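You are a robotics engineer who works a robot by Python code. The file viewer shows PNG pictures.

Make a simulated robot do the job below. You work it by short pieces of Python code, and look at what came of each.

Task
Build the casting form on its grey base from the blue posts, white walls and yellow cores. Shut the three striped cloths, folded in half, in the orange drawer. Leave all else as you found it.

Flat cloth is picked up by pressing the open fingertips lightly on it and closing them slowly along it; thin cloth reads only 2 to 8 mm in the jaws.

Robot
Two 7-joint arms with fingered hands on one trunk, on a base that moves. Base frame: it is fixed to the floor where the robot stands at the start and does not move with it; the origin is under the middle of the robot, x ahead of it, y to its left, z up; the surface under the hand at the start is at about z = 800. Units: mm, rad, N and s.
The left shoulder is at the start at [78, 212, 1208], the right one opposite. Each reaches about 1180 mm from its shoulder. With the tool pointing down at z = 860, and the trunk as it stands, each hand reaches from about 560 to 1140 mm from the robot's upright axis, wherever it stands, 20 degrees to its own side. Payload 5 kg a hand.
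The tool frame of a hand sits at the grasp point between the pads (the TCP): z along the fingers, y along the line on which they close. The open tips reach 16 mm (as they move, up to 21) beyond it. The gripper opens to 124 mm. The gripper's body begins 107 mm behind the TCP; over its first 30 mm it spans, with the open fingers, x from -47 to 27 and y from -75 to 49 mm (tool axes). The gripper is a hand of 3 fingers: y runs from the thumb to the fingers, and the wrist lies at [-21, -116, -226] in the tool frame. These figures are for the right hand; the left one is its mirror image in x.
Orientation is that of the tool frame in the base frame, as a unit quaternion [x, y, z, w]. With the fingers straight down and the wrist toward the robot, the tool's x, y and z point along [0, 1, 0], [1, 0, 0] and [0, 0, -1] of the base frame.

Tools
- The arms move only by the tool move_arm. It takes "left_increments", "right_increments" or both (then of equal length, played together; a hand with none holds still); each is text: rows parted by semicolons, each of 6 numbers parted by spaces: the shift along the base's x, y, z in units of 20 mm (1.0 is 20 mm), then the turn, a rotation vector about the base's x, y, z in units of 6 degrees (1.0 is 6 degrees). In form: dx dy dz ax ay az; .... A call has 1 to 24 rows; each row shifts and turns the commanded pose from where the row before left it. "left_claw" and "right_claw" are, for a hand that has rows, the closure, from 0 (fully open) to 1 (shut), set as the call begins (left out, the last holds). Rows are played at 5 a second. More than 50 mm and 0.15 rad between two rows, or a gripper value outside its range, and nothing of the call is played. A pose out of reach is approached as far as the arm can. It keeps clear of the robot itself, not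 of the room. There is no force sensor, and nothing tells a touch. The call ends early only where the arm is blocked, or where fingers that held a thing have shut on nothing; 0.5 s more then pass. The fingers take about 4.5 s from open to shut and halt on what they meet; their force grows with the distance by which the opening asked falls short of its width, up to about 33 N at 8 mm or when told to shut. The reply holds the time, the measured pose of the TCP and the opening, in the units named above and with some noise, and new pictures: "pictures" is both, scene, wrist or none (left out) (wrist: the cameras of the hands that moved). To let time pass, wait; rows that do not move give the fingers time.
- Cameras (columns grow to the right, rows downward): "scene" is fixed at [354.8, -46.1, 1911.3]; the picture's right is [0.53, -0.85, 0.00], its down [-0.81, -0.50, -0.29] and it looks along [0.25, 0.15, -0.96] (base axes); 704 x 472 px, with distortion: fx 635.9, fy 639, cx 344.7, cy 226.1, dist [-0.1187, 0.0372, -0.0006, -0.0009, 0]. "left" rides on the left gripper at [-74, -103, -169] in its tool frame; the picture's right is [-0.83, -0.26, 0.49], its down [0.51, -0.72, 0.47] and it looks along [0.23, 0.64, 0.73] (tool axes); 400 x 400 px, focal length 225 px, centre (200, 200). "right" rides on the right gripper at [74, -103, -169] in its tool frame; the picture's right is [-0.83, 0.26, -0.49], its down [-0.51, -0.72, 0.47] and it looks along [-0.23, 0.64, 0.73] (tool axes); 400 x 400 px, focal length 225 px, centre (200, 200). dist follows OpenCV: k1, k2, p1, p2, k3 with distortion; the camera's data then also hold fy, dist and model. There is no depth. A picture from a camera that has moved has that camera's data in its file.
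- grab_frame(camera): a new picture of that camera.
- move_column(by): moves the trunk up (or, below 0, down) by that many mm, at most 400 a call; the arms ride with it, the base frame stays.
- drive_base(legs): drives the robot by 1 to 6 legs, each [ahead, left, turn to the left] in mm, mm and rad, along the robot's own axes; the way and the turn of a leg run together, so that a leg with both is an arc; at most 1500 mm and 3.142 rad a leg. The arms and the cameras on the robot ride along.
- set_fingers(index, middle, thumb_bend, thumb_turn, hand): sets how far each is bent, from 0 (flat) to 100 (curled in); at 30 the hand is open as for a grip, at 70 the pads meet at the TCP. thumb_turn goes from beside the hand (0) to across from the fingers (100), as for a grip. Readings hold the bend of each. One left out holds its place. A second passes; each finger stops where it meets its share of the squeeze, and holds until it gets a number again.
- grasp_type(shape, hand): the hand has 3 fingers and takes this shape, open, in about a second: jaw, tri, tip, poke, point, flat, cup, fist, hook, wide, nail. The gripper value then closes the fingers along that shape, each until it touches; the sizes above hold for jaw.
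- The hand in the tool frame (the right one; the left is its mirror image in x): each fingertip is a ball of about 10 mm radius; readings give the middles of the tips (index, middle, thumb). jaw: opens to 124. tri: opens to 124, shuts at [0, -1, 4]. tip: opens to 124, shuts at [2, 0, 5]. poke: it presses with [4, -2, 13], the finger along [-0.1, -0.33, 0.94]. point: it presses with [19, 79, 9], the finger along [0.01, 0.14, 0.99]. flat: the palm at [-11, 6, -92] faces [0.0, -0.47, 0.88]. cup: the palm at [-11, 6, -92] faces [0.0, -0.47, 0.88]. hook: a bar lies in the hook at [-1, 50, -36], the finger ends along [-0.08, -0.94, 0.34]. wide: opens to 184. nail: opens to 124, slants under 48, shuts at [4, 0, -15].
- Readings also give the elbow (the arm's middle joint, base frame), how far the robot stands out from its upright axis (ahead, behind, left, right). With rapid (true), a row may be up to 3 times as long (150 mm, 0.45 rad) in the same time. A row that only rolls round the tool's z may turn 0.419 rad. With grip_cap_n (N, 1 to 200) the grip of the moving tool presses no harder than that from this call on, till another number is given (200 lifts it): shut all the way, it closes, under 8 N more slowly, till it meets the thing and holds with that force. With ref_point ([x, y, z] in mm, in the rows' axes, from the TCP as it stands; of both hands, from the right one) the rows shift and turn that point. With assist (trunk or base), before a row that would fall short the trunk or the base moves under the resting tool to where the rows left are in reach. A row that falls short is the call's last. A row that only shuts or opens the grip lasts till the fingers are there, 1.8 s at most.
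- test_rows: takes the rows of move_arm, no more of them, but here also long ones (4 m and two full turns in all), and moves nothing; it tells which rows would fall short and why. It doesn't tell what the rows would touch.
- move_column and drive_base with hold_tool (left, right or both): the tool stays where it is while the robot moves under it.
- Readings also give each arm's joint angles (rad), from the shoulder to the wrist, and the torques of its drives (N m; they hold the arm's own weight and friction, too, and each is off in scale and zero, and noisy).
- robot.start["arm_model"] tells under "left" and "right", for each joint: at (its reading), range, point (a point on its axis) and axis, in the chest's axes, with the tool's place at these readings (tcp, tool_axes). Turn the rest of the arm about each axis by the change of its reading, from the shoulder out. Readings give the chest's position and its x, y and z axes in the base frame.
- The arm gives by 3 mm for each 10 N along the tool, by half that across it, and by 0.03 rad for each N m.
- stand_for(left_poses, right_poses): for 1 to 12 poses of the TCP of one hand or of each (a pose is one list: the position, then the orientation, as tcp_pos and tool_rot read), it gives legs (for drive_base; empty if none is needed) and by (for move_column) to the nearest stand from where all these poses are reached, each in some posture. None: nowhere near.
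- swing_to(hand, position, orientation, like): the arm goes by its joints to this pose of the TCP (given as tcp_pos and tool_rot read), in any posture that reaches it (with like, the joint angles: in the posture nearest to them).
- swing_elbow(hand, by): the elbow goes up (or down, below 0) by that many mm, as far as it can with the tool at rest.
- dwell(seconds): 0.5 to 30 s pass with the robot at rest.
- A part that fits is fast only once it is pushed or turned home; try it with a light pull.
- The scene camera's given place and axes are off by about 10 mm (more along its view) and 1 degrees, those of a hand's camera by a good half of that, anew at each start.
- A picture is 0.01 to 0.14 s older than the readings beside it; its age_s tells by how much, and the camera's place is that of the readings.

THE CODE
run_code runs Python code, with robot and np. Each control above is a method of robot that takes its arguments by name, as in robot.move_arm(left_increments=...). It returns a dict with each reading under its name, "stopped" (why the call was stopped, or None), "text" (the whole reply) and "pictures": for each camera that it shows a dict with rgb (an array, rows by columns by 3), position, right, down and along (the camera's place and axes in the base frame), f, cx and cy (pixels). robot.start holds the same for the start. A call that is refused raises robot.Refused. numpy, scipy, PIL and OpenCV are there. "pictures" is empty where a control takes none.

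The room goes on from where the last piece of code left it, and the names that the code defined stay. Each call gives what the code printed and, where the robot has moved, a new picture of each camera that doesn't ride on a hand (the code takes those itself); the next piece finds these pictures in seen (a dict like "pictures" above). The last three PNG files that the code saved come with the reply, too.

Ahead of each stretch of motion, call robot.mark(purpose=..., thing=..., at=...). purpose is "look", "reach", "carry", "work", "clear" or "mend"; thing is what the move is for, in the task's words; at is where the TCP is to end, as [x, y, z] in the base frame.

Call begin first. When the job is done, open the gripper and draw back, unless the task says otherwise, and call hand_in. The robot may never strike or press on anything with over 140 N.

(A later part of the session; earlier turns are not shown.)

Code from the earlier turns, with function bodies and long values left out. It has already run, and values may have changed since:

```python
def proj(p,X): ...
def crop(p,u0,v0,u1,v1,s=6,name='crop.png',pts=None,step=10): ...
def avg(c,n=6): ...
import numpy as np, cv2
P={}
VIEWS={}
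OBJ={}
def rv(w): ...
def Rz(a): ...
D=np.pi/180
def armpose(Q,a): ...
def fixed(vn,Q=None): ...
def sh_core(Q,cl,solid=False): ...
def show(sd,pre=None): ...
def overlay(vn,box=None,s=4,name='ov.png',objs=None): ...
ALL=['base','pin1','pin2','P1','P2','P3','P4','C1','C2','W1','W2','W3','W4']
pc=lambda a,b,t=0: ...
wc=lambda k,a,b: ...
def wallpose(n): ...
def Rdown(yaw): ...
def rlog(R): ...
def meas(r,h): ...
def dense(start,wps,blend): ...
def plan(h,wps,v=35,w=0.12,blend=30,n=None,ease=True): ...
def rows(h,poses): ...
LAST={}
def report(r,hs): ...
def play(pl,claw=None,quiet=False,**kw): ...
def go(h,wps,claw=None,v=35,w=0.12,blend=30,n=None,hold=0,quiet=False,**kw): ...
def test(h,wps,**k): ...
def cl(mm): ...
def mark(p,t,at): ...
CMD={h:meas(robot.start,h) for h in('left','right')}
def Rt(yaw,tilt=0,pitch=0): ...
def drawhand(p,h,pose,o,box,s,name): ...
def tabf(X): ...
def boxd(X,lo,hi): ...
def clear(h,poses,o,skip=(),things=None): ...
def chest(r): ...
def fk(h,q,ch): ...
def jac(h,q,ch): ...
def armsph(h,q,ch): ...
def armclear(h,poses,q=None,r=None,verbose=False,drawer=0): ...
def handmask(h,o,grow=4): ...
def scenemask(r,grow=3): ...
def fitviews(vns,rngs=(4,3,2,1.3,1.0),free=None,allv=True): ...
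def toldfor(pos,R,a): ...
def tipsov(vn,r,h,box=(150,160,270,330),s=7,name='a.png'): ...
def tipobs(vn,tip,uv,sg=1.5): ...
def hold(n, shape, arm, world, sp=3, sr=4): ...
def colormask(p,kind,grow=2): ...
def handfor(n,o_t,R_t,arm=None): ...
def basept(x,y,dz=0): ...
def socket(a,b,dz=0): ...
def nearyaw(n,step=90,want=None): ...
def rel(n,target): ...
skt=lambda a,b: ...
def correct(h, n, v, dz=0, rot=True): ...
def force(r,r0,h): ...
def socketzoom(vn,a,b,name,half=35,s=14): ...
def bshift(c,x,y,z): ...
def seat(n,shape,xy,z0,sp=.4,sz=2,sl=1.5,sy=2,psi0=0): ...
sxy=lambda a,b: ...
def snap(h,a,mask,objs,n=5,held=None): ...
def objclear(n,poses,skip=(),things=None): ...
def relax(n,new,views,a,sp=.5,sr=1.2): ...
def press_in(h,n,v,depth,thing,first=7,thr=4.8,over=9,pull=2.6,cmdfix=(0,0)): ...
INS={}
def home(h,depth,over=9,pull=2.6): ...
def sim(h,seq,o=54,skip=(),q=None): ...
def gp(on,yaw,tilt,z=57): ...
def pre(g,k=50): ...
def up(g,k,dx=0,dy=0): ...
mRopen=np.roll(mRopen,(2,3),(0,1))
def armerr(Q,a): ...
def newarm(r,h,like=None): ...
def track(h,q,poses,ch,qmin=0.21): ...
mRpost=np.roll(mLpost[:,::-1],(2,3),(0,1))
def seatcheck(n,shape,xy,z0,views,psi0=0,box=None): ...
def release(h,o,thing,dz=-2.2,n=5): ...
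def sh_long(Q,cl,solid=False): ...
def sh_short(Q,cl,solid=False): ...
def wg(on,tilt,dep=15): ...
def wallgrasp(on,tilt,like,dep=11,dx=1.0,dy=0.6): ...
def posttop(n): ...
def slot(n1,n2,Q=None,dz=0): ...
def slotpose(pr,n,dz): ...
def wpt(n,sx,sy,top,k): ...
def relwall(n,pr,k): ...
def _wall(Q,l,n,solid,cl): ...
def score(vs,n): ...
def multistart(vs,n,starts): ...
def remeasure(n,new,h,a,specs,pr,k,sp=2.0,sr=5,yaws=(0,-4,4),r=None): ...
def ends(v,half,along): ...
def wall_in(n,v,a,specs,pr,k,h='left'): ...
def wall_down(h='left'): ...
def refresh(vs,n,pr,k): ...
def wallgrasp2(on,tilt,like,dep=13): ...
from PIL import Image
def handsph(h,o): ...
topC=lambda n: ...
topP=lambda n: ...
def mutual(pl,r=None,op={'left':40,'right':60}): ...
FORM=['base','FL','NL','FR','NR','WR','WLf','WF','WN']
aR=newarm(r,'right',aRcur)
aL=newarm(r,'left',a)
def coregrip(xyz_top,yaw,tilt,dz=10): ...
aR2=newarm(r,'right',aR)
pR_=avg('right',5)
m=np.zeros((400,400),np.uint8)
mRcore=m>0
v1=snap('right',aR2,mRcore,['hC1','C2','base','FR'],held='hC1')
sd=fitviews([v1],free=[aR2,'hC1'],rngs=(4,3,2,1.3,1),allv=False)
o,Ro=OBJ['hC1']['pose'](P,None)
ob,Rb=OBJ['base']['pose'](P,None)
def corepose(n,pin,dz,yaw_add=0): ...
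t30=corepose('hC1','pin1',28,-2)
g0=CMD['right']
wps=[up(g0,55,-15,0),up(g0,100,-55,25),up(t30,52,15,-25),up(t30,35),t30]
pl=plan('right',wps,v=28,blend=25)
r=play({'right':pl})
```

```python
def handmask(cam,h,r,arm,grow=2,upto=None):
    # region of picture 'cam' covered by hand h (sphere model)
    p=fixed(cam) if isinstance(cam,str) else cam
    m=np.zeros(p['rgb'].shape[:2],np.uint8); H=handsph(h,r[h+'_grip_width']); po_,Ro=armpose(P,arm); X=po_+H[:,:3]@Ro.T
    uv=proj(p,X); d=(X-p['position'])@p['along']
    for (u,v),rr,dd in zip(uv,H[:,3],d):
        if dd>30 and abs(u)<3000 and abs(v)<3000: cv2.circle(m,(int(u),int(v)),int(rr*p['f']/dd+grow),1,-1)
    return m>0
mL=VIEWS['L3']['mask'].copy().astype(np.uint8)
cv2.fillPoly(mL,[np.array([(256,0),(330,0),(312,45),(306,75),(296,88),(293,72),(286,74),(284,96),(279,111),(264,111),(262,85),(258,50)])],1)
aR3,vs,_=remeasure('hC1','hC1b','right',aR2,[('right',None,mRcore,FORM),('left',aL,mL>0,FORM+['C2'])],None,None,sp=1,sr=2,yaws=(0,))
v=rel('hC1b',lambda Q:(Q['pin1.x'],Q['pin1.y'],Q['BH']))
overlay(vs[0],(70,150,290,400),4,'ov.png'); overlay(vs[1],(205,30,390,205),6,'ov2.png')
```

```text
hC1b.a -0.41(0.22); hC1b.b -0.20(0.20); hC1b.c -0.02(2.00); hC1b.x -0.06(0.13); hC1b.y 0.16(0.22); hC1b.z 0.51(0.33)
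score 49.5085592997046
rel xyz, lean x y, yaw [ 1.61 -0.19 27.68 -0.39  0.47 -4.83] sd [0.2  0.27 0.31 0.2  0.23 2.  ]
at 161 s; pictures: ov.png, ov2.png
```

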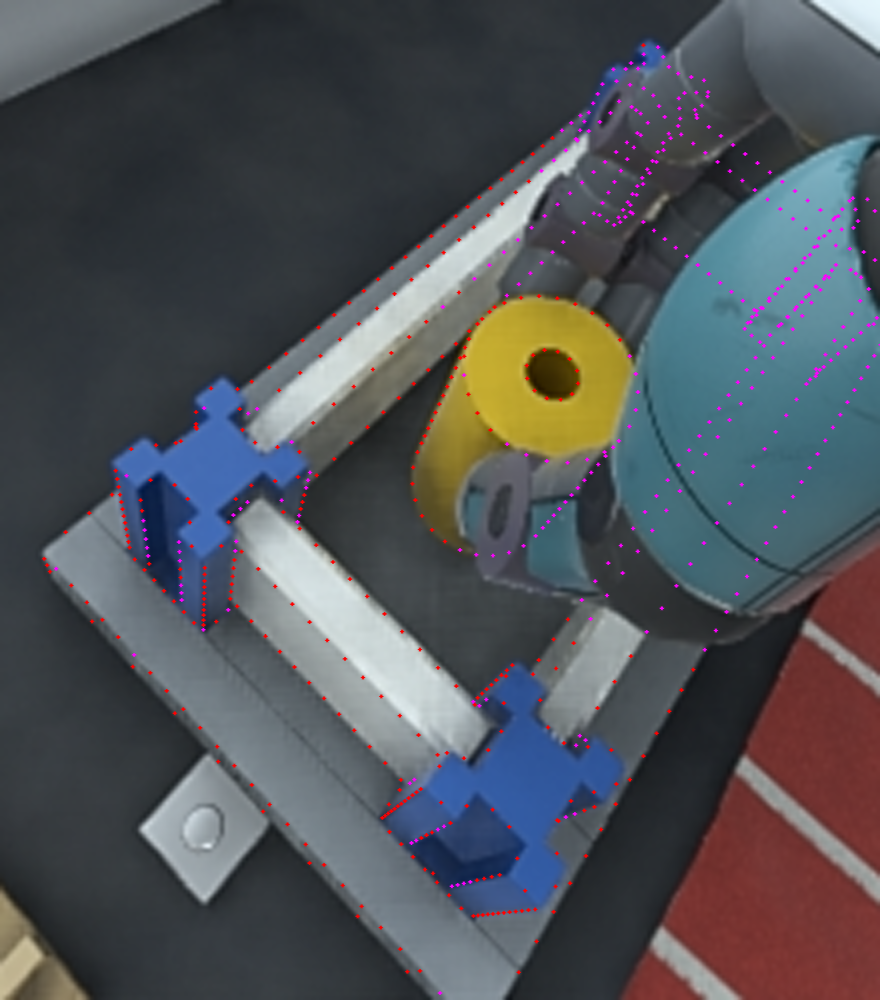

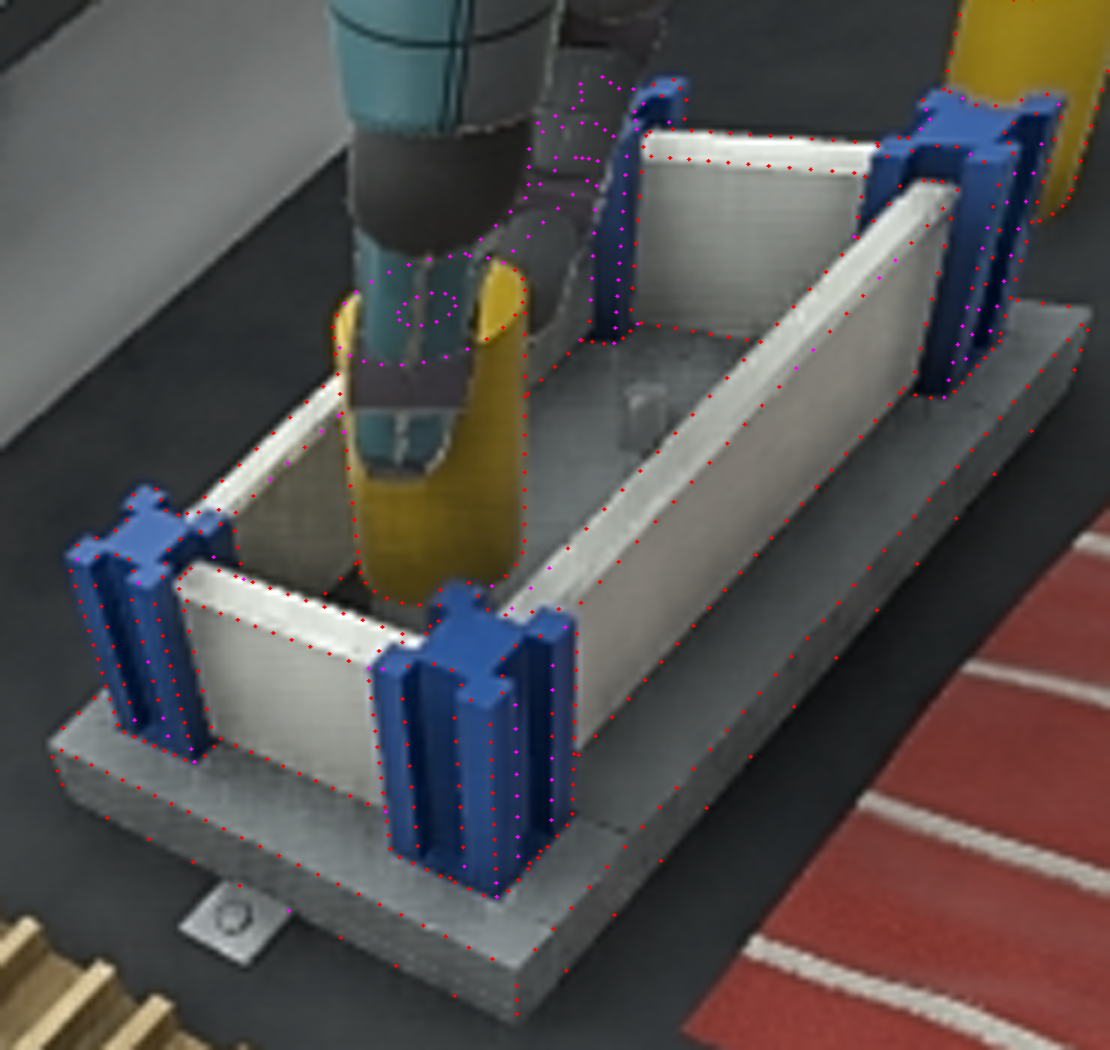

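```python
vv=v.copy(); vv[5]=0; vv[2]=v[2]-16
r0=LAST['r']; zrim=meas(r0,'right')[0][2]-vv[2]
a_=correct('right','hC1b',vv,0)
mark('work','yellow core',[*a_[0][:2],zrim-16])
r=play({'right':[bshift(a_,0,0,-k) for k in (4,8.5,11.5,14.5,17.5,20.5)]})
e=meas(r,'right')[0][2]-CMD['right'][0][2]; print('in',zrim-meas(r,'right')[0][2],'e',e,'F',force(r,r0,'right'))
INS.update(zrim=zrim,r0=r0)
if e<4.5: print(home('right',16,7,0))
```

```text
t=162.4 right pos [778.4 166.6 891.3] err [ 0.01 -0.42  1.92] rot [-0.2   0.17 -0.02] w 31.4 elbow [303.0, 14.0, 955.9]
   q [0.782, 0.101, -0.539, 1.573, -0.321, -1.77, 1.58] tq [31.98, -3.47, 5.56, 16.14, -1.47, 0.45, -0.37] tips [[7.7, 25.9, 5.0], [-16.4, 24.1, 4.2], [0.2, -26.4, 2.6]]
in 6.915125778047695 e 1.920541597052079 F [-0.19  0.06 -4.99]
t=163.7 right pos [778.4 167.1 881.9] err [0.01 0.08 6.68] rot [-0.14 -0.18  0.11] w 32.0 elbow [298.8, 14.9, 954.1]
   q [0.771, 0.099, -0.541, 1.56, -0.33, -1.747, 1.59] tq [24.09, -3.04, 4.51, 11.49, 0.1, -0.79, -0.78] tips [[9.5, 25.2, 4.5], [-16.4, 24.1, 4.2], [1.1, -25.8, 2.6]]
in 16.315125778047673 F [ -1.62   0.31 -14.62]
True
at 164 s; pictures: scene
```

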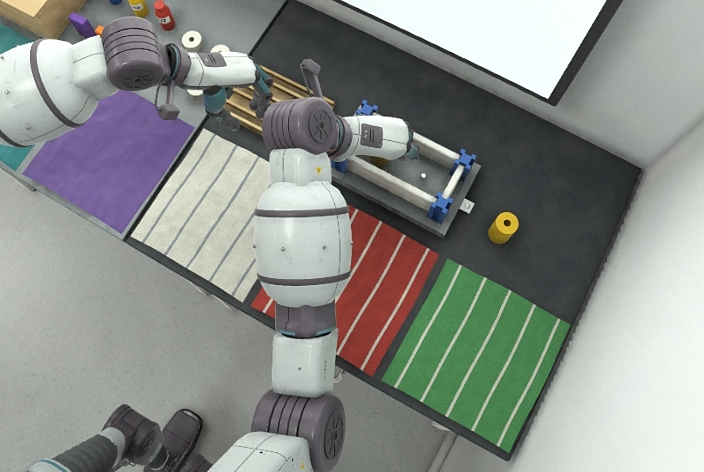

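```python
mL=VIEWS['L3']['mask'].copy().astype(np.uint8)
cv2.fillPoly(mL,[np.array([(256,0),(330,0),(312,55),(306,88),(296,101),(292,86),(285,88),(283,110),(278,124),(263,124),(261,98),(256,60)])],1)
aR4,vs,_=remeasure('hC1b','hC1c','right',aR3,[('right',None,mRcore,FORM),('left',aL,mL>0,FORM+['C2'])],None,None,sp=1.5,sr=2,yaws=(0,))
v=rel('hC1c',lambda Q:(Q['pin1.x'],Q['pin1.y'],Q['BH']))
overlay(vs[0],(70,150,290,400),4,'ov.png'); overlay(vs[1],(205,30,390,205),6,'ov2.png')
```

```text
hC1c.a 0.08(0.28); hC1c.b 0.52(0.27); hC1c.c 0.03(2.00); hC1c.x 0.60(0.15); hC1c.y 0.20(0.26); hC1c.z 0.79(0.42)
score 42.34634438184807
rel xyz, lean x y, yaw [-0.5  -0.14  0.38  0.49  0.01 -4.79] sd [0.27 0.37 0.41 0.26 0.3  2.  ]
at 164 s; pictures: ov.png, ov2.png
```

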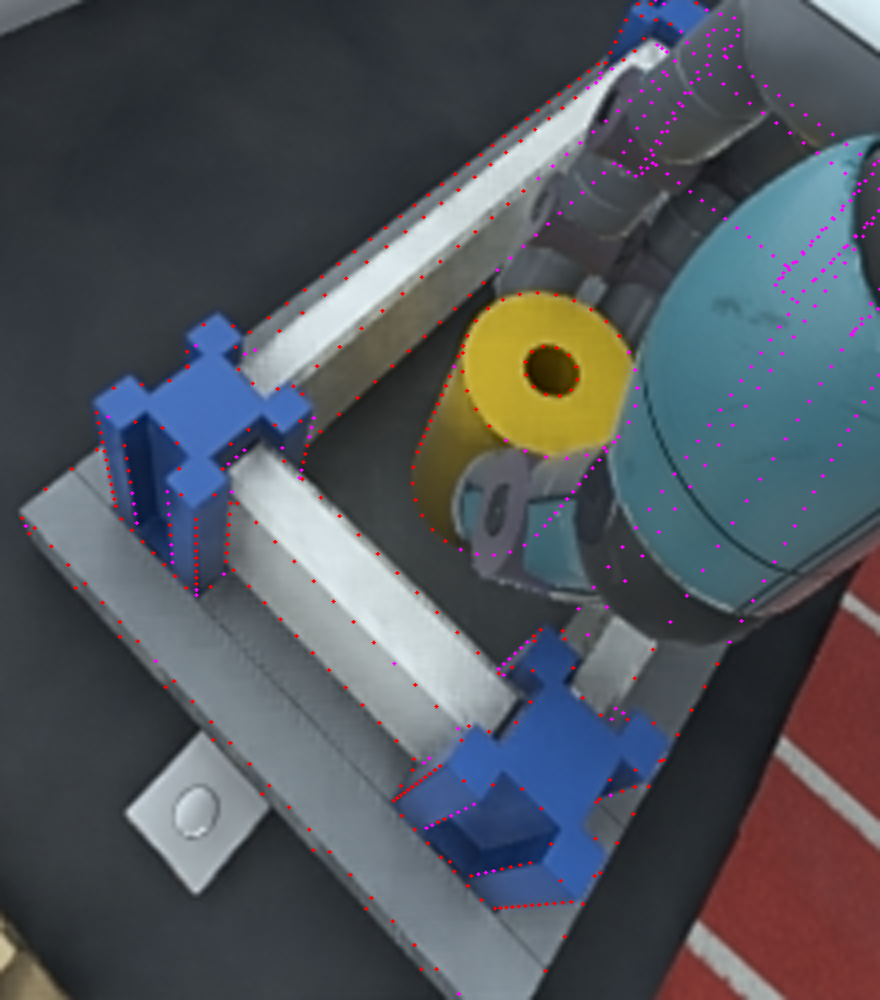

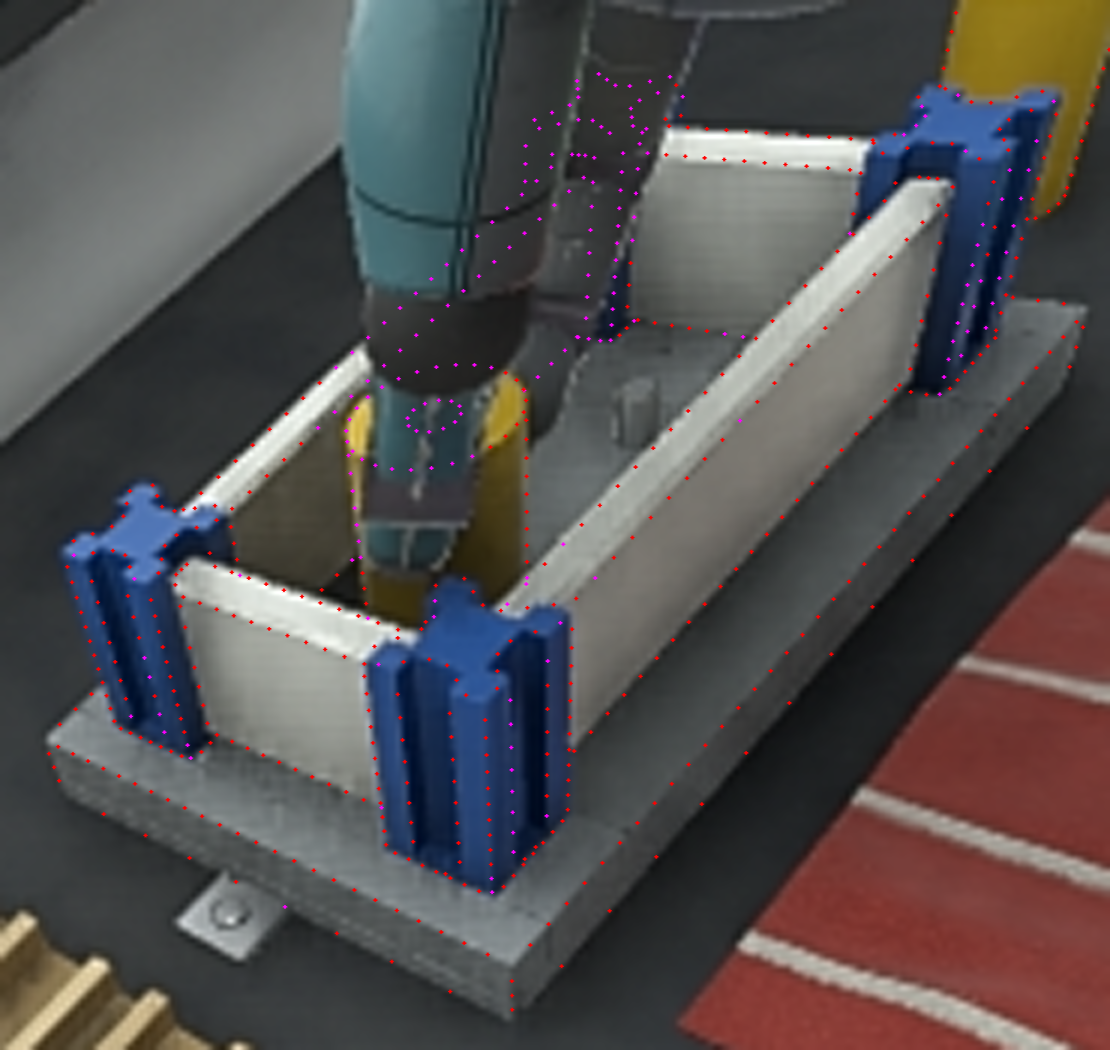

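```python
r=LAST['r']; c=CMD['right']; upk=meas(r,'right')[0][2]+2.6-c[0][2]
mark('work','yellow core',c[0]+[0,0,upk])
r=play({'right':[bshift(c,0,0,upk*k) for k in(.35,.75,1)]}); print('pull: in',zrim-meas(r,'right')[0][2],'F',force(r,r0,'right'))
aR5,vs,_=remeasure('hC1c','hC1d','right',aR4,[('right',None,mRcore,FORM),('left',aL,mL>0,FORM+['C2'])],None,None,sp=1.5,sr=2,yaws=(0,))
v=rel('hC1d',lambda Q:(Q['pin1.x'],Q['pin1.y'],Q['BH']))
```

```text
t=164.6 right pos [778.  166.7 883.1] err [-0.39 -0.32 -1.4 ] rot [-0.09  0.19 -0.01] w 31.7 elbow [299.0, 14.9, 953.0]
   q [0.773, 0.099, -0.538, 1.567, -0.326, -1.756, 1.583] tq [37.24, -3.56, 6.37, 19.44, -2.29, 1.22, -0.23] tips [[9.5, 25.2, 4.5], [-16.4, 24.1, 4.2], [1.5, -26.3, 3.2]]
pull: in 15.115125778047627 F [ 0.05 -0.37  1.89]
hC1d.a -0.05(0.30); hC1d.b -0.80(0.27); hC1d.c 0.01(2.00); hC1d.x 0.03(0.14); hC1d.y 0.53(0.26); hC1d.z -1.24(0.41)
score 43.25164088657479
rel xyz, lean x y, yaw [-0.47 -0.32  0.27  0.05  0.08 -4.91] sd [0.27 0.38 0.4  0.26 0.31 2.  ]
at 165 s; pictures: scene
```

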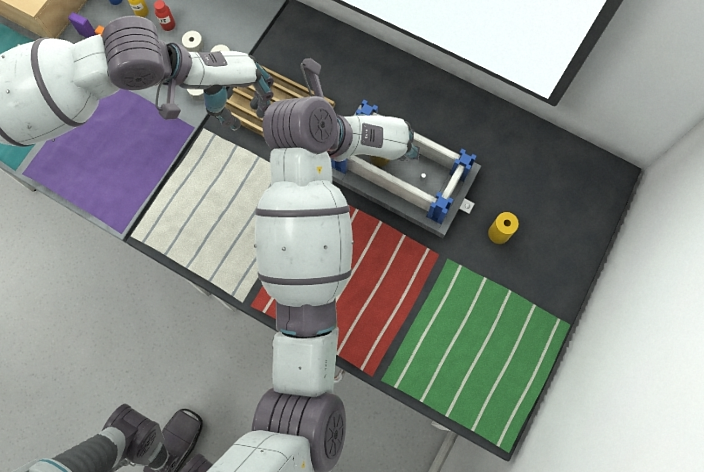

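```python
seat('K1',sh_core,lambda Q:(Q['pin1.x'],Q['pin1.y']),0); ALL.append('K1')
for yaw in(-35,-45,-55,-62):
    print(yaw,[ (tilt,[clear('right',[coregrip(topP('pin2'),yaw,tilt,8.5)],o,skip=('C2',)) for o in(43,)]) for tilt in(0,-8)])
r=LAST['r']; c=bshift(CMD['right'],0,0,-1.6); save=CMD['right']; CMD['right']=c
for yaw,tilt in((-45,-5),(-50,-5)):
    g2=coregrip(topC('C2'),yaw,tilt,8.5); i2=coregrip(topP('pin2'),yaw,tilt,8.5)
    sim('right',[('toC2',[up(c,48),up(g2,72,0,50),up(g2,35),g2]),('carry',[up(g2,60),up(g2,102,0,40),up(i2,76,0,-20),up(i2,28)]),('in',[i2])],o=43,skip=('C2','K1'))
CMD['right']=save
```

```text
-35 [(0, [{'base': 38, 'FR': 2, 'NR': 38, 'WR': 9, 'WF': 2, 'WN': 7, 'K1': 38}]), (-8, [{'base': 37, 'FR': 1, 'NR': 38, 'WR': 7, 'WF': 2, 'WN': 7}])]
-45 [(0, [{'base': 38, 'FR': 7, 'NR': 32, 'WR': 7, 'WF': 4, 'WN': 11, 'K1': 32}]), (-8, [{'base': 37, 'FR': 7, 'NR': 33, 'WR': 5, 'WF': 4, 'WN': 11, 'K1': 34}])]
-55 [(0, [{'base': 38, 'FR': 4, 'NR': 26, 'WR': 5, 'WF': 7, 'WN': 15, 'K1': 25}]), (-8, [{'base': 37, 'FR': 4, 'NR': 27, 'WR': 4, 'WF': 7, 'WN': 15, 'K1': 28}])]
-62 [(0, [{'base': 38, 'FR': 2, 'NR': 22, 'WR': 5, 'WF': 9, 'WN': 18, 'K1': 22}]), (-8, [{'base': 37, 'FR': 3, 'NR': 22, 'WR': 3, 'WF': 10, 'WN': 18, 'K1': 24}])]
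toC2 {'FL': 34, 'NL': 8, 'FR': 38, 'NR': 36, 'WR': 39, 'WLf': 11, 'WF': 17, 'WN': 21} {'table': 129, 'rwall': 14, 'panel': 246, 'other': 91, 'qlim%': 15, '-ik': 0} elbow [ 262.83 -216.08 1019.15] q [ 0.78  0.61 -0.53  1.59  0.19 -1.48  1.24]
carry {'FR': 22, 'NR': 38, 'WR': 25, 'WF': 26, 'WN': 29} {'table': 155, 'rwall': 11, 'panel': 232, 'other': 170, 'qlim%': 24, '-ik': 0} elbow [ 329.93 -122.26 1013.12] q [ 0.91  0.4  -0.67  1.63  0.08 -1.71  1.34]
in {'base': 38, 'FR': 7, 'NR': 32, 'WR': 6, 'WF': 4, 'WN': 11} {'table': 152, 'rwall': 108, 'panel': 232, 'other': 160, 'qlim%': 31, '-ik': 0} elbow [ 322.16 -120.57 1005.55] q [ 0.88  0.4  -0.68  1.6   0.07 -1.67  1.35]
toC2 {'FL': 34, 'NL': 8, 'FR': 38, 'NR': 36, 'WR': 39, 'WLf': 11, 'WF': 17, 'WN': 21} {'table': 129, 'rwall': 24, 'panel': 241, 'other': 91, 'qlim%': 15, '-ik': 0} elbow [ 268.31 -205.91 1015.27] q [ 0.78  0.59 -0.53  1.58  0.15 -1.53  1.3 ]
carry {'FR': 23, 'NR': 36, 'WR': 25, 'WF': 26, 'WN': 31} {'table': 152, 'rwall': 21, 'panel': 226, 'other': 170, 'qlim%': 19, '-ik': 0} elbow [ 334.14 -110.72 1011.45] q [ 0.91  0.38 -0.66  1.61  0.04 -1.76  1.4 ]
in {'base': 38, 'FR': 6, 'NR': 29, 'WR': 5, 'WF': 5, 'WN': 13} {'table': 149, 'rwall': 119, 'panel': 226, 'other': 160, 'qlim%': 26, '-ik': 0} elbow [ 326.34 -109.09 1003.87] q [ 0.89  0.37 -0.67  1.58  0.03 -1.72  1.41]
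at 165 s; pictures: none, as the robot has not moved
```

```python
c=release('right',44,'yellow core',-1.6,n=3)
g2=coregrip(topC('C2'),-51,-5,8.5); gt=toldfor(g2[0],g2[1],aR5)
mark('reach','yellow core',gt[0])
pl=plan('right',[up(c,46),up(gt,66,0,55),up(gt,30)],v=30,blend=22)
print(clear('right',pl[2:],50))
r=play({'right':pl[:3]},quiet=True) if False else None
r=play({'right':pl})
aR6=newarm(r,'right',aR5); vR=snap('right',aR6,mRopen,['C2','base','FR','NR','WR'])
sd=fitviews([vR],rngs=(6,4,3,2,1.3,1),allv=False); show(sd,[aR6])
overlay(vR,(0,130,300,400),4,'ov.png')
pos,R=armpose(P,aR6); print((topC('C2')-pos)@R)
Image.fromarray(avg('left',3)['rgb'].astype(np.uint8)).resize((1000,1000)).save('l.png')
```

```text
open 40.6
{'C2': 13, 'FR': 34, 'NR': 29, 'WR': 35, 'WN': 38, 'K1': 25}
t=168.5 right pos [775.5 -95.6 891.2] err [-0.38 -0.92  0.67] rot [ 0.18 -0.1   0.02] w 42.9 elbow [266.0, -156.9, 983.9]
   q [0.733, 0.457, -0.332, 1.618, 0.021, -1.609, 1.141] tq [34.02, 6.78, 9.85, 16.18, -1.65, 1.35, -0.14] tips [[8.6, 32.3, 5.6], [-15.5, 30.8, 3.5], [1.2, -33.0, 4.1]]
aR174.a 0.13(0.05); aR174.b 0.11(0.08); aR174.c 0.02(0.03); aR174.x 0.70(0.08); aR174.y -0.19(0.04); aR174.z 0.36(0.13)
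[-3.08  1.04 27.04]
at 168 s; pictures: scene, ov.png, l.png
```

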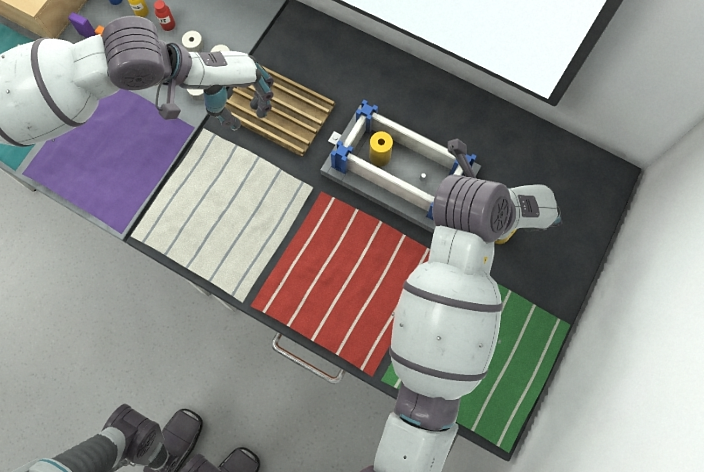

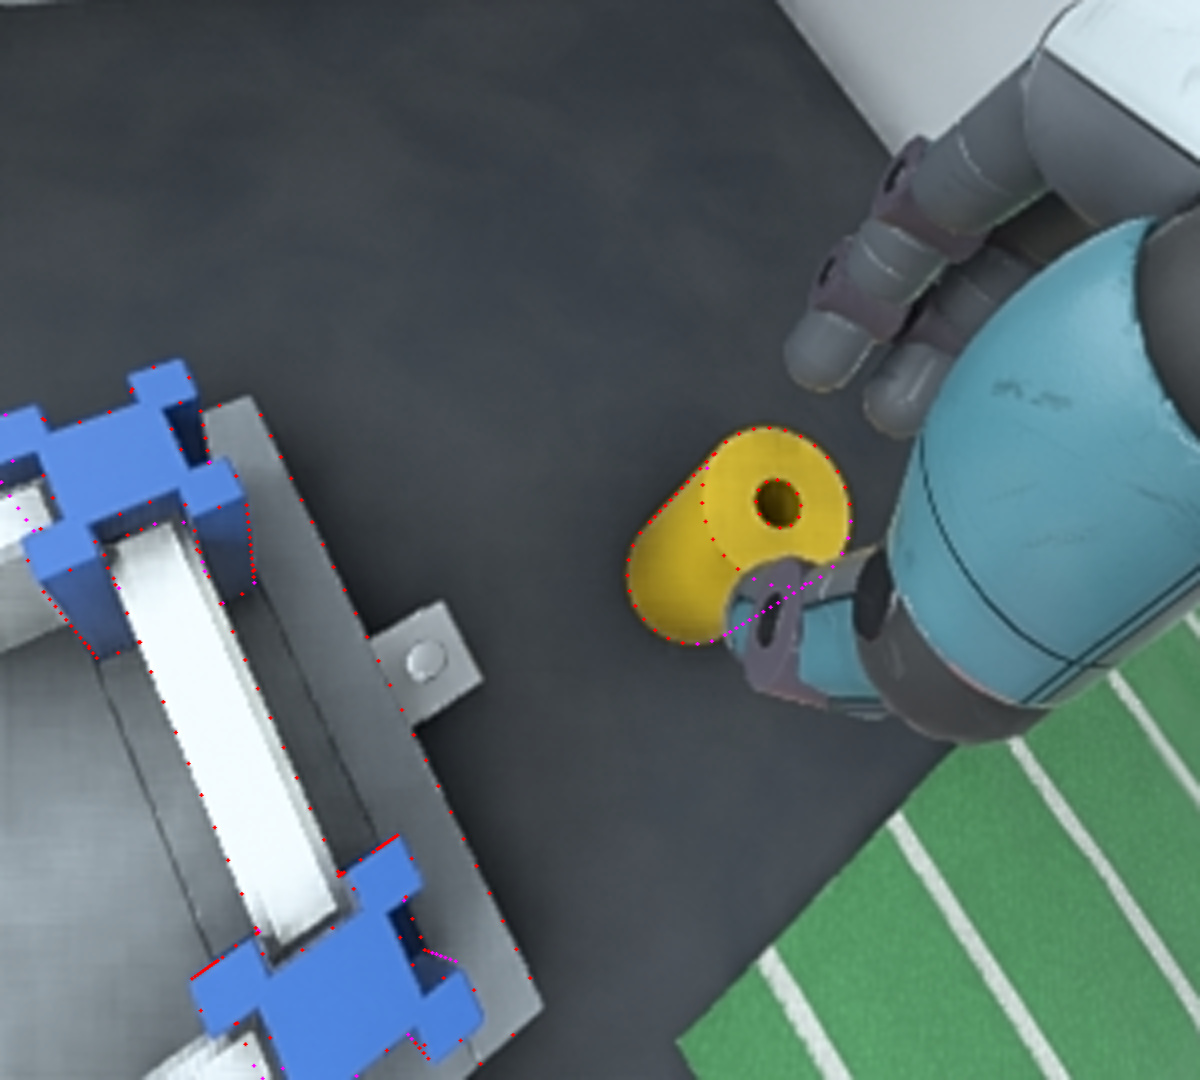

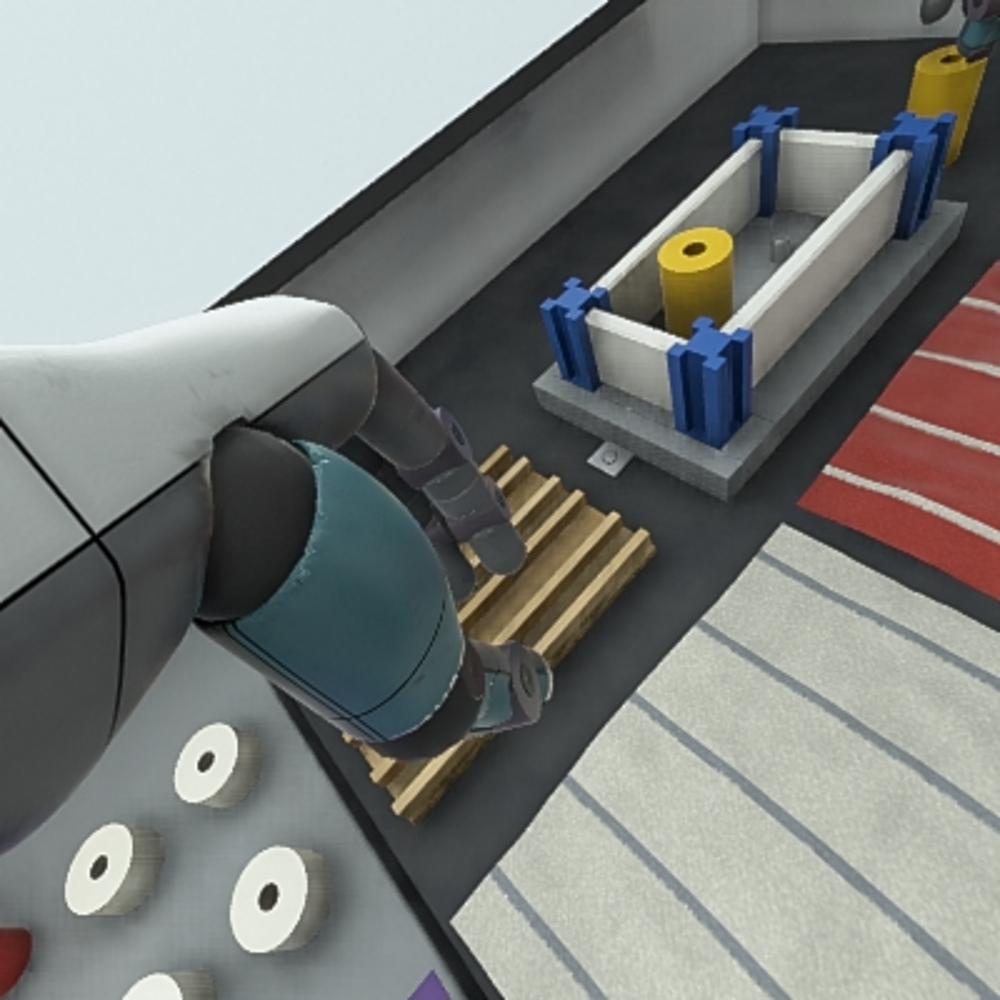

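```python
g2=coregrip(topC('C2'),-51,-5,8.5); gt=toldfor(g2[0],g2[1],aR6); gt=(gt[0]+[0,0.4,-0.2],gt[1])
mark('reach','yellow core',gt[0])
r=play({'right':[up(gt,k) for k in(26,17,8,2,0)]},{'right':cl(53)},quiet=True)
r=play({'right':[gt]*5},{'right':cl(25)})
aR7=newarm(r,'right',aR6)
hold('hC2',sh_core,aR7,OBJ['C2']['pose'](P,None),2,2.5)
v1=snap('right',aR7,mRcore,['hC2','base','FR','NR','WR'],held='hC2')
sd=fitviews([v1],free=[aR7,'hC2'],rngs=(4,3,2,1.3,1),allv=False); show(sd,['hC2'])
o,Ro=OBJ['hC2']['pose'](P,None); print(o,Ro[:,2],P['C2.x'],P['C2.y'],P['tz'])
overlay(v1,(150,195,260,305),8,'ov.png')
ALL.remove('C2')
t30=corepose('hC2','pin2',26,0)
g0=CMD['right']
wps=[up(g0,60),up(g0,102,0,35),up(t30,54,0,-25),up(t30,35),t30]
pl=plan('right',wps,v=28,blend=25)
print(len(pl),clear('right',pl,36),objclear('hC2',pl)); armclear('right',pl)
```

```text
t=171.6 right pos [776.4 -95.2 860.4] err [-0.14 -0.3   0.45] rot [ 0.32 -0.    0.16] w 28.7 elbow [259.0, -152.0, 975.9]
   q [0.71, 0.445, -0.337, 1.58, 0.002, -1.555, 1.155] tq [33.24, 6.95, 9.52, 17.65, -1.51, 1.11, -0.22] tips [[8.8, 24.4, 5.4], [-16.2, 23.9, 5.3], [-1.6, -27.4, 4.4]]
hC2.a 0.33(0.30); hC2.b 0.34(0.18); hC2.c -0.01(2.50); hC2.x -0.53(0.17); hC2.y -0.71(0.53); hC2.z -1.06(0.74)
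[776.08 -99.17 798.54] [ 0.   -0.01  1.  ] 776.2056495376511 -98.91797988903217 800.1768511018596
12 {'FR': 27, 'NR': 34, 'WR': 27, 'WF': 27, 'WN': 31, 'K1': 38} {'base': 16.9, 'FR': 23.7, 'NR': 19.5, 'WR': 24.5, 'WF': 21.1, 'WN': 19.8}
{'table': 133, 'rwall': 75, 'panel': 226, 'other': 166, 'qlim%': 17, '-ik': 0} elbow [316.52 -58.65 979.31] q [ 0.83  0.25 -0.5   1.6  -0.13 -1.76  1.26]
at 172 s; pictures: scene, ov.png
```

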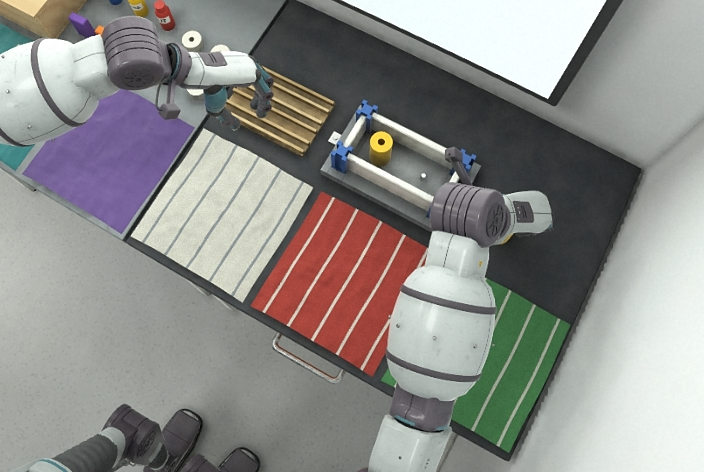

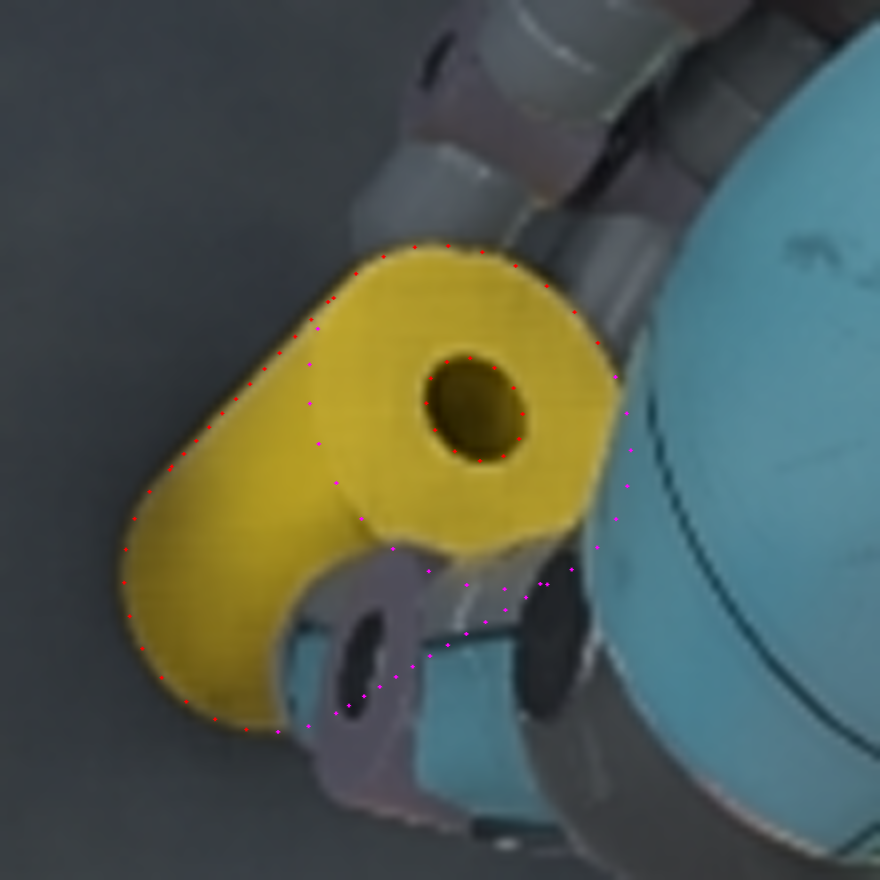

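```python
mark('carry','yellow core',t30[0])
r=play({'right':pl},{'right':cl(21)})
pL_=avg('left',3); crop(pL_,240,0,400,160,6,'crop.png')
Image.fromarray(avg('right',3)['rgb'].astype(np.uint8)).resize((800,800)).save('r.png')
```

```text
t=174.5 right pos [785.1  78.2 911.5] err [0.15 0.4  0.33] rot [-0.    0.21 -0.16] w 29.4 elbow [318.0, -59.9, 981.0]
   q [0.836, 0.255, -0.504, 1.599, -0.122, -1.77, 1.262] tq [36.15, 0.57, 8.99, 16.86, -1.6, 1.07, -0.18] tips [[8.4, 25.0, 4.7], [-16.4, 22.7, 5.0], [-0.2, -27.1, 4.5]]
at 174 s; pictures: scene, crop.png, r.png
```

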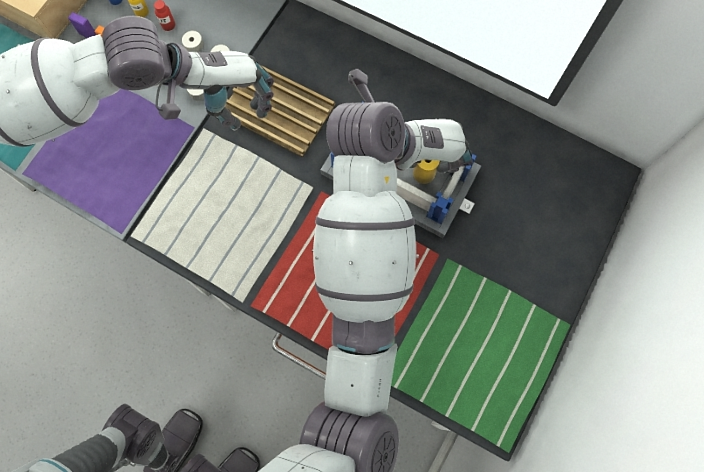

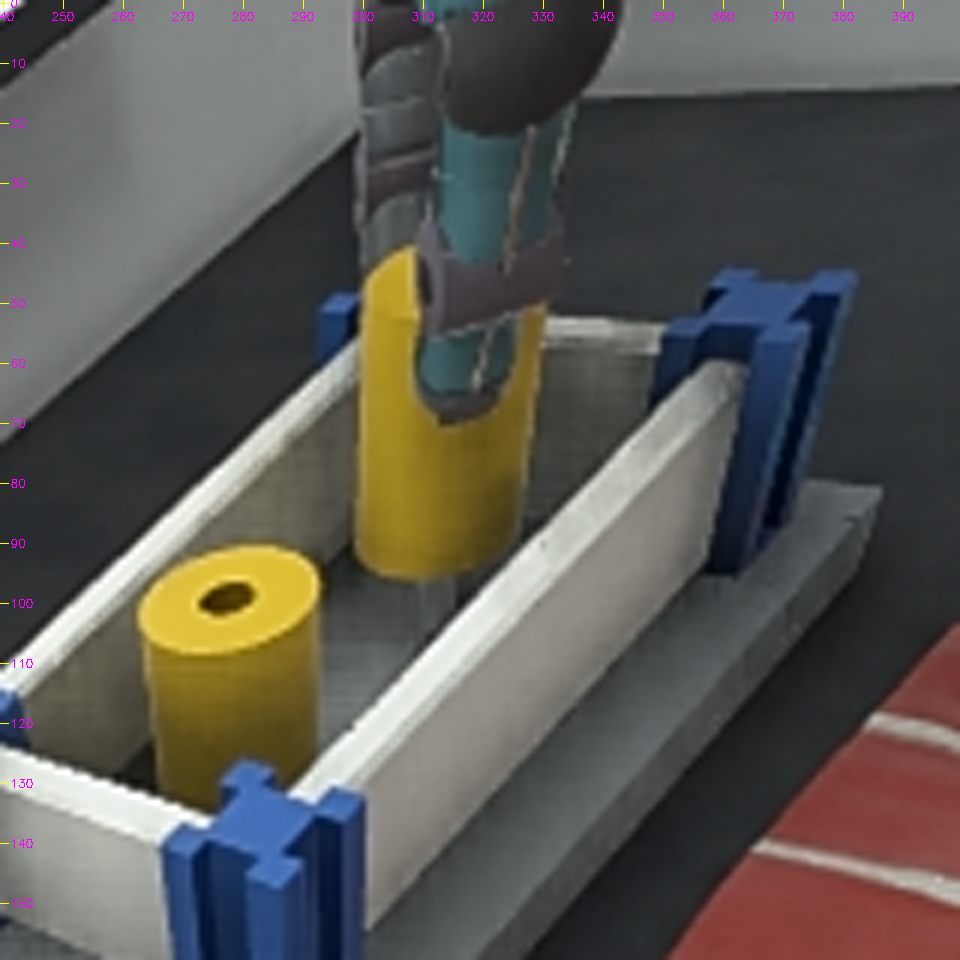

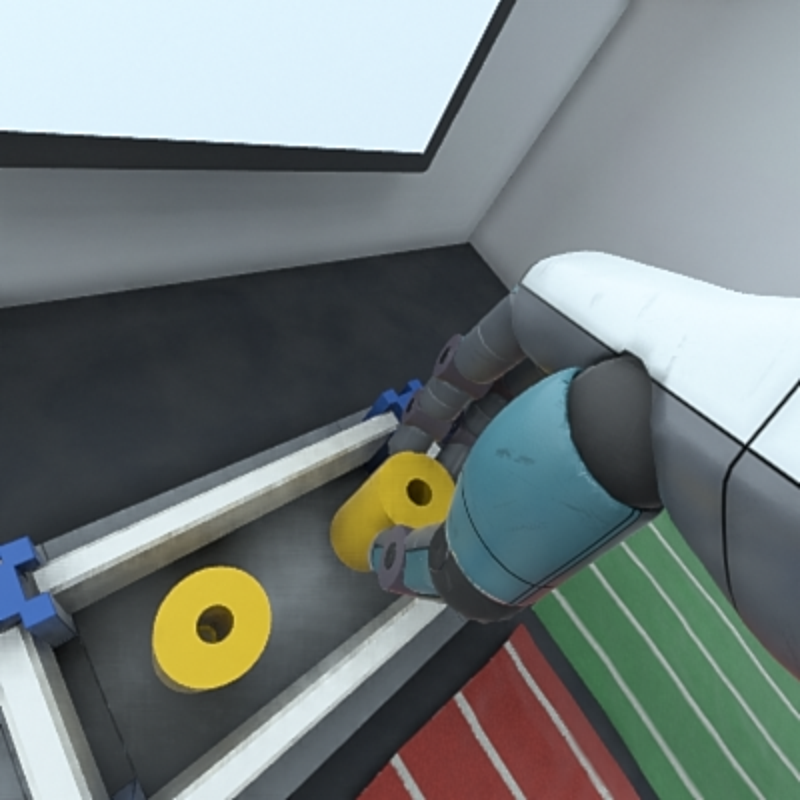

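```python
mL=VIEWS['L3']['mask'].copy().astype(np.uint8)
cv2.fillPoly(mL,[np.array([(296,0),(345,0),(336,48),(327,53),(325,66),(316,72),(307,66),(306,40),(297,46)])],1)
aR8,vs,_=remeasure('hC2','hC2b','right',aR7,[('right',None,mRcore,FORM+['K1']),('left',aL,mL>0,FORM+['K1']),('scene',None,scenemask(r,1),FORM)],None,None,sp=1,sr=2,yaws=(0,))
v=rel('hC2b',lambda Q:(Q['pin2.x'],Q['pin2.y'],Q['BH']))
sd=fitviews(vs,free=[VIEWS[vs[0]]['arm'],VIEWS[vs[1]]['arm'],'K1','hC2b'],rngs=(1.5,1),allv=False); show(sd,['K1'])
v=rel('hC2b',lambda Q:(Q['pin2.x'],Q['pin2.y'],Q['BH']))
overlay(vs[0],(0,170,260,400),4,'ov.png'); overlay(vs[1],(205,30,390,205),6,'ov2.png')
```

```text
hC2b.a 0.02(0.18); hC2b.b -0.64(0.14); hC2b.c -0.04(1.99); hC2b.x -0.23(0.12); hC2b.y 0.05(0.19); hC2b.z 0.38(0.22)
score 76.50295177658052
rel xyz, lean x y, yaw [-0.09  0.04 27.17 -0.32 -0.   -3.24] sd [0.13 0.14 0.2  0.15 0.18 1.99]
K1.a -0.74(0.12); K1.b -0.10(0.13); K1.c 0.01(2.00); K1.x 0.32(0.13); K1.y -0.31(0.10); K1.z 0.72(0.14)
rel xyz, lean x y, yaw [-0.08  0.06 27.22 -0.29  0.19 -3.32] sd [0.13 0.14 0.2  0.15 0.19 1.99]
at 174 s; pictures: ov.png, ov2.png
```

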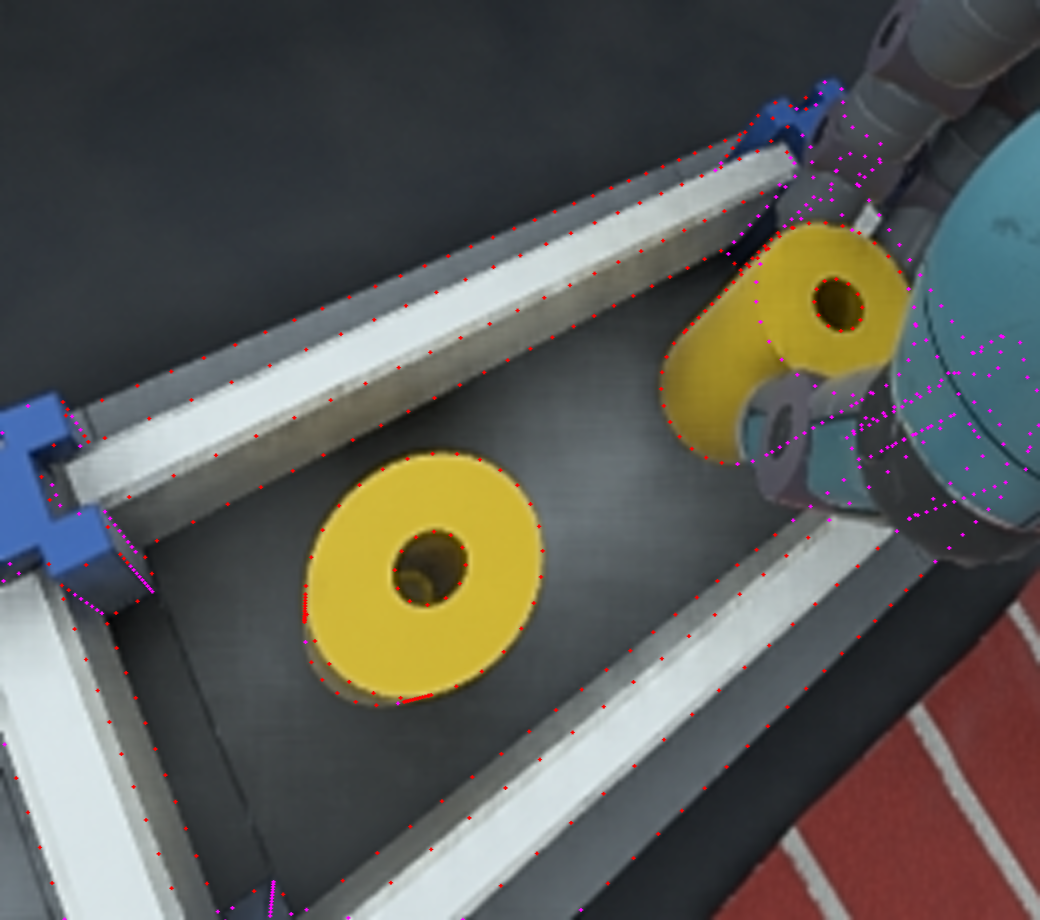

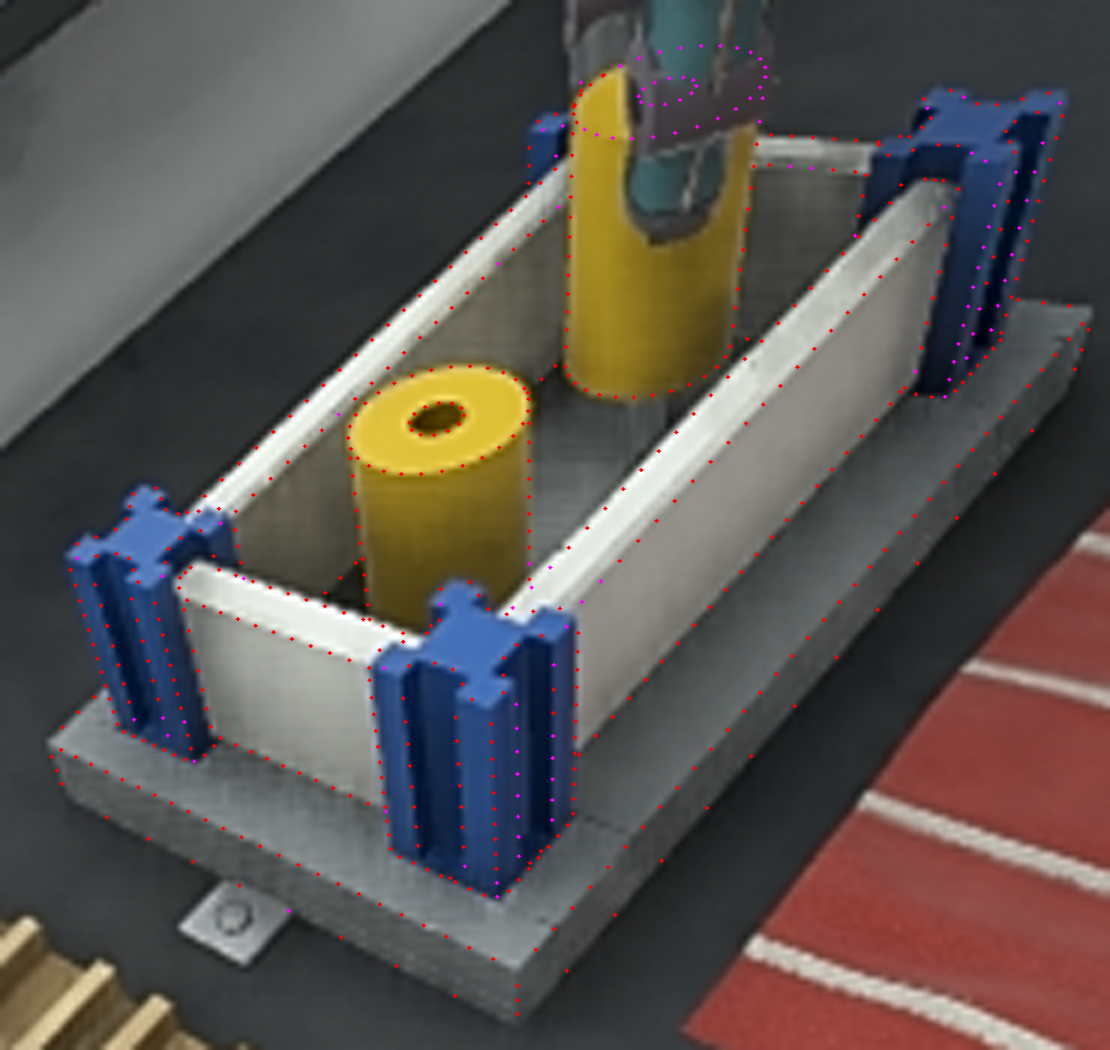

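```python
vv=v.copy(); vv[5]=0; vv[2]=v[2]-16
r0=LAST['r']; zrim=meas(r0,'right')[0][2]-vv[2]
a_=correct('right','hC2b',vv,0); a_=bshift(a_,0.2,0.4,0)
mark('work','yellow core',[*a_[0][:2],zrim-16])
r=play({'right':[bshift(a_,0,0,-k) for k in (4,8.5,11.5,14.5,17.5,20.5)]})
e=meas(r,'right')[0][2]-CMD['right'][0][2]; print('in',zrim-meas(r,'right')[0][2],'e',e,'F',force(r,r0,'right'))
INS.update(zrim=zrim,r0=r0)
if e<4.5: print(home('right',16,10,0))
pL_=avg('left',3); crop(pL_,240,0,400,160,6,'crop.png')
```

```text
t=176.0 right pos [785.3  77.5 892.6] err [-0.24 -0.47  1.93] rot [-0.18 -0.09 -0.16] w 29.0 elbow [312.2, -59.0, 975.9]
   q [0.819, 0.253, -0.506, 1.576, -0.131, -1.735, 1.272] tq [34.12, 0.63, 7.97, 15.63, -1.41, 0.67, -0.3] tips [[9.2, 25.1, 5.3], [-16.4, 22.7, 5.0], [0.0, -25.9, 3.8]]
in 7.67611707822266 e 1.9291334568632692 F [-0.45  0.11 -2.62]
t=177.2 right pos [784.8  77.6 883.4] err [-0.74 -0.37  9.12] rot [-0.17 -0.46 -0.02] w 29.4 elbow [308.0, -58.1, 972.9]
   q [0.806, 0.25, -0.506, 1.566, -0.138, -1.712, 1.279] tq [23.04, 0.22, 5.29, 7.32, 0.07, -0.34, -0.5] tips [[9.2, 25.1, 5.3], [-15.9, 23.2, 3.7], [0.0, -25.9, 3.8]]
in 16.876117078222705 F [  4.17   0.67 -20.44]
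True
at 177 s; pictures: scene, crop.png
```

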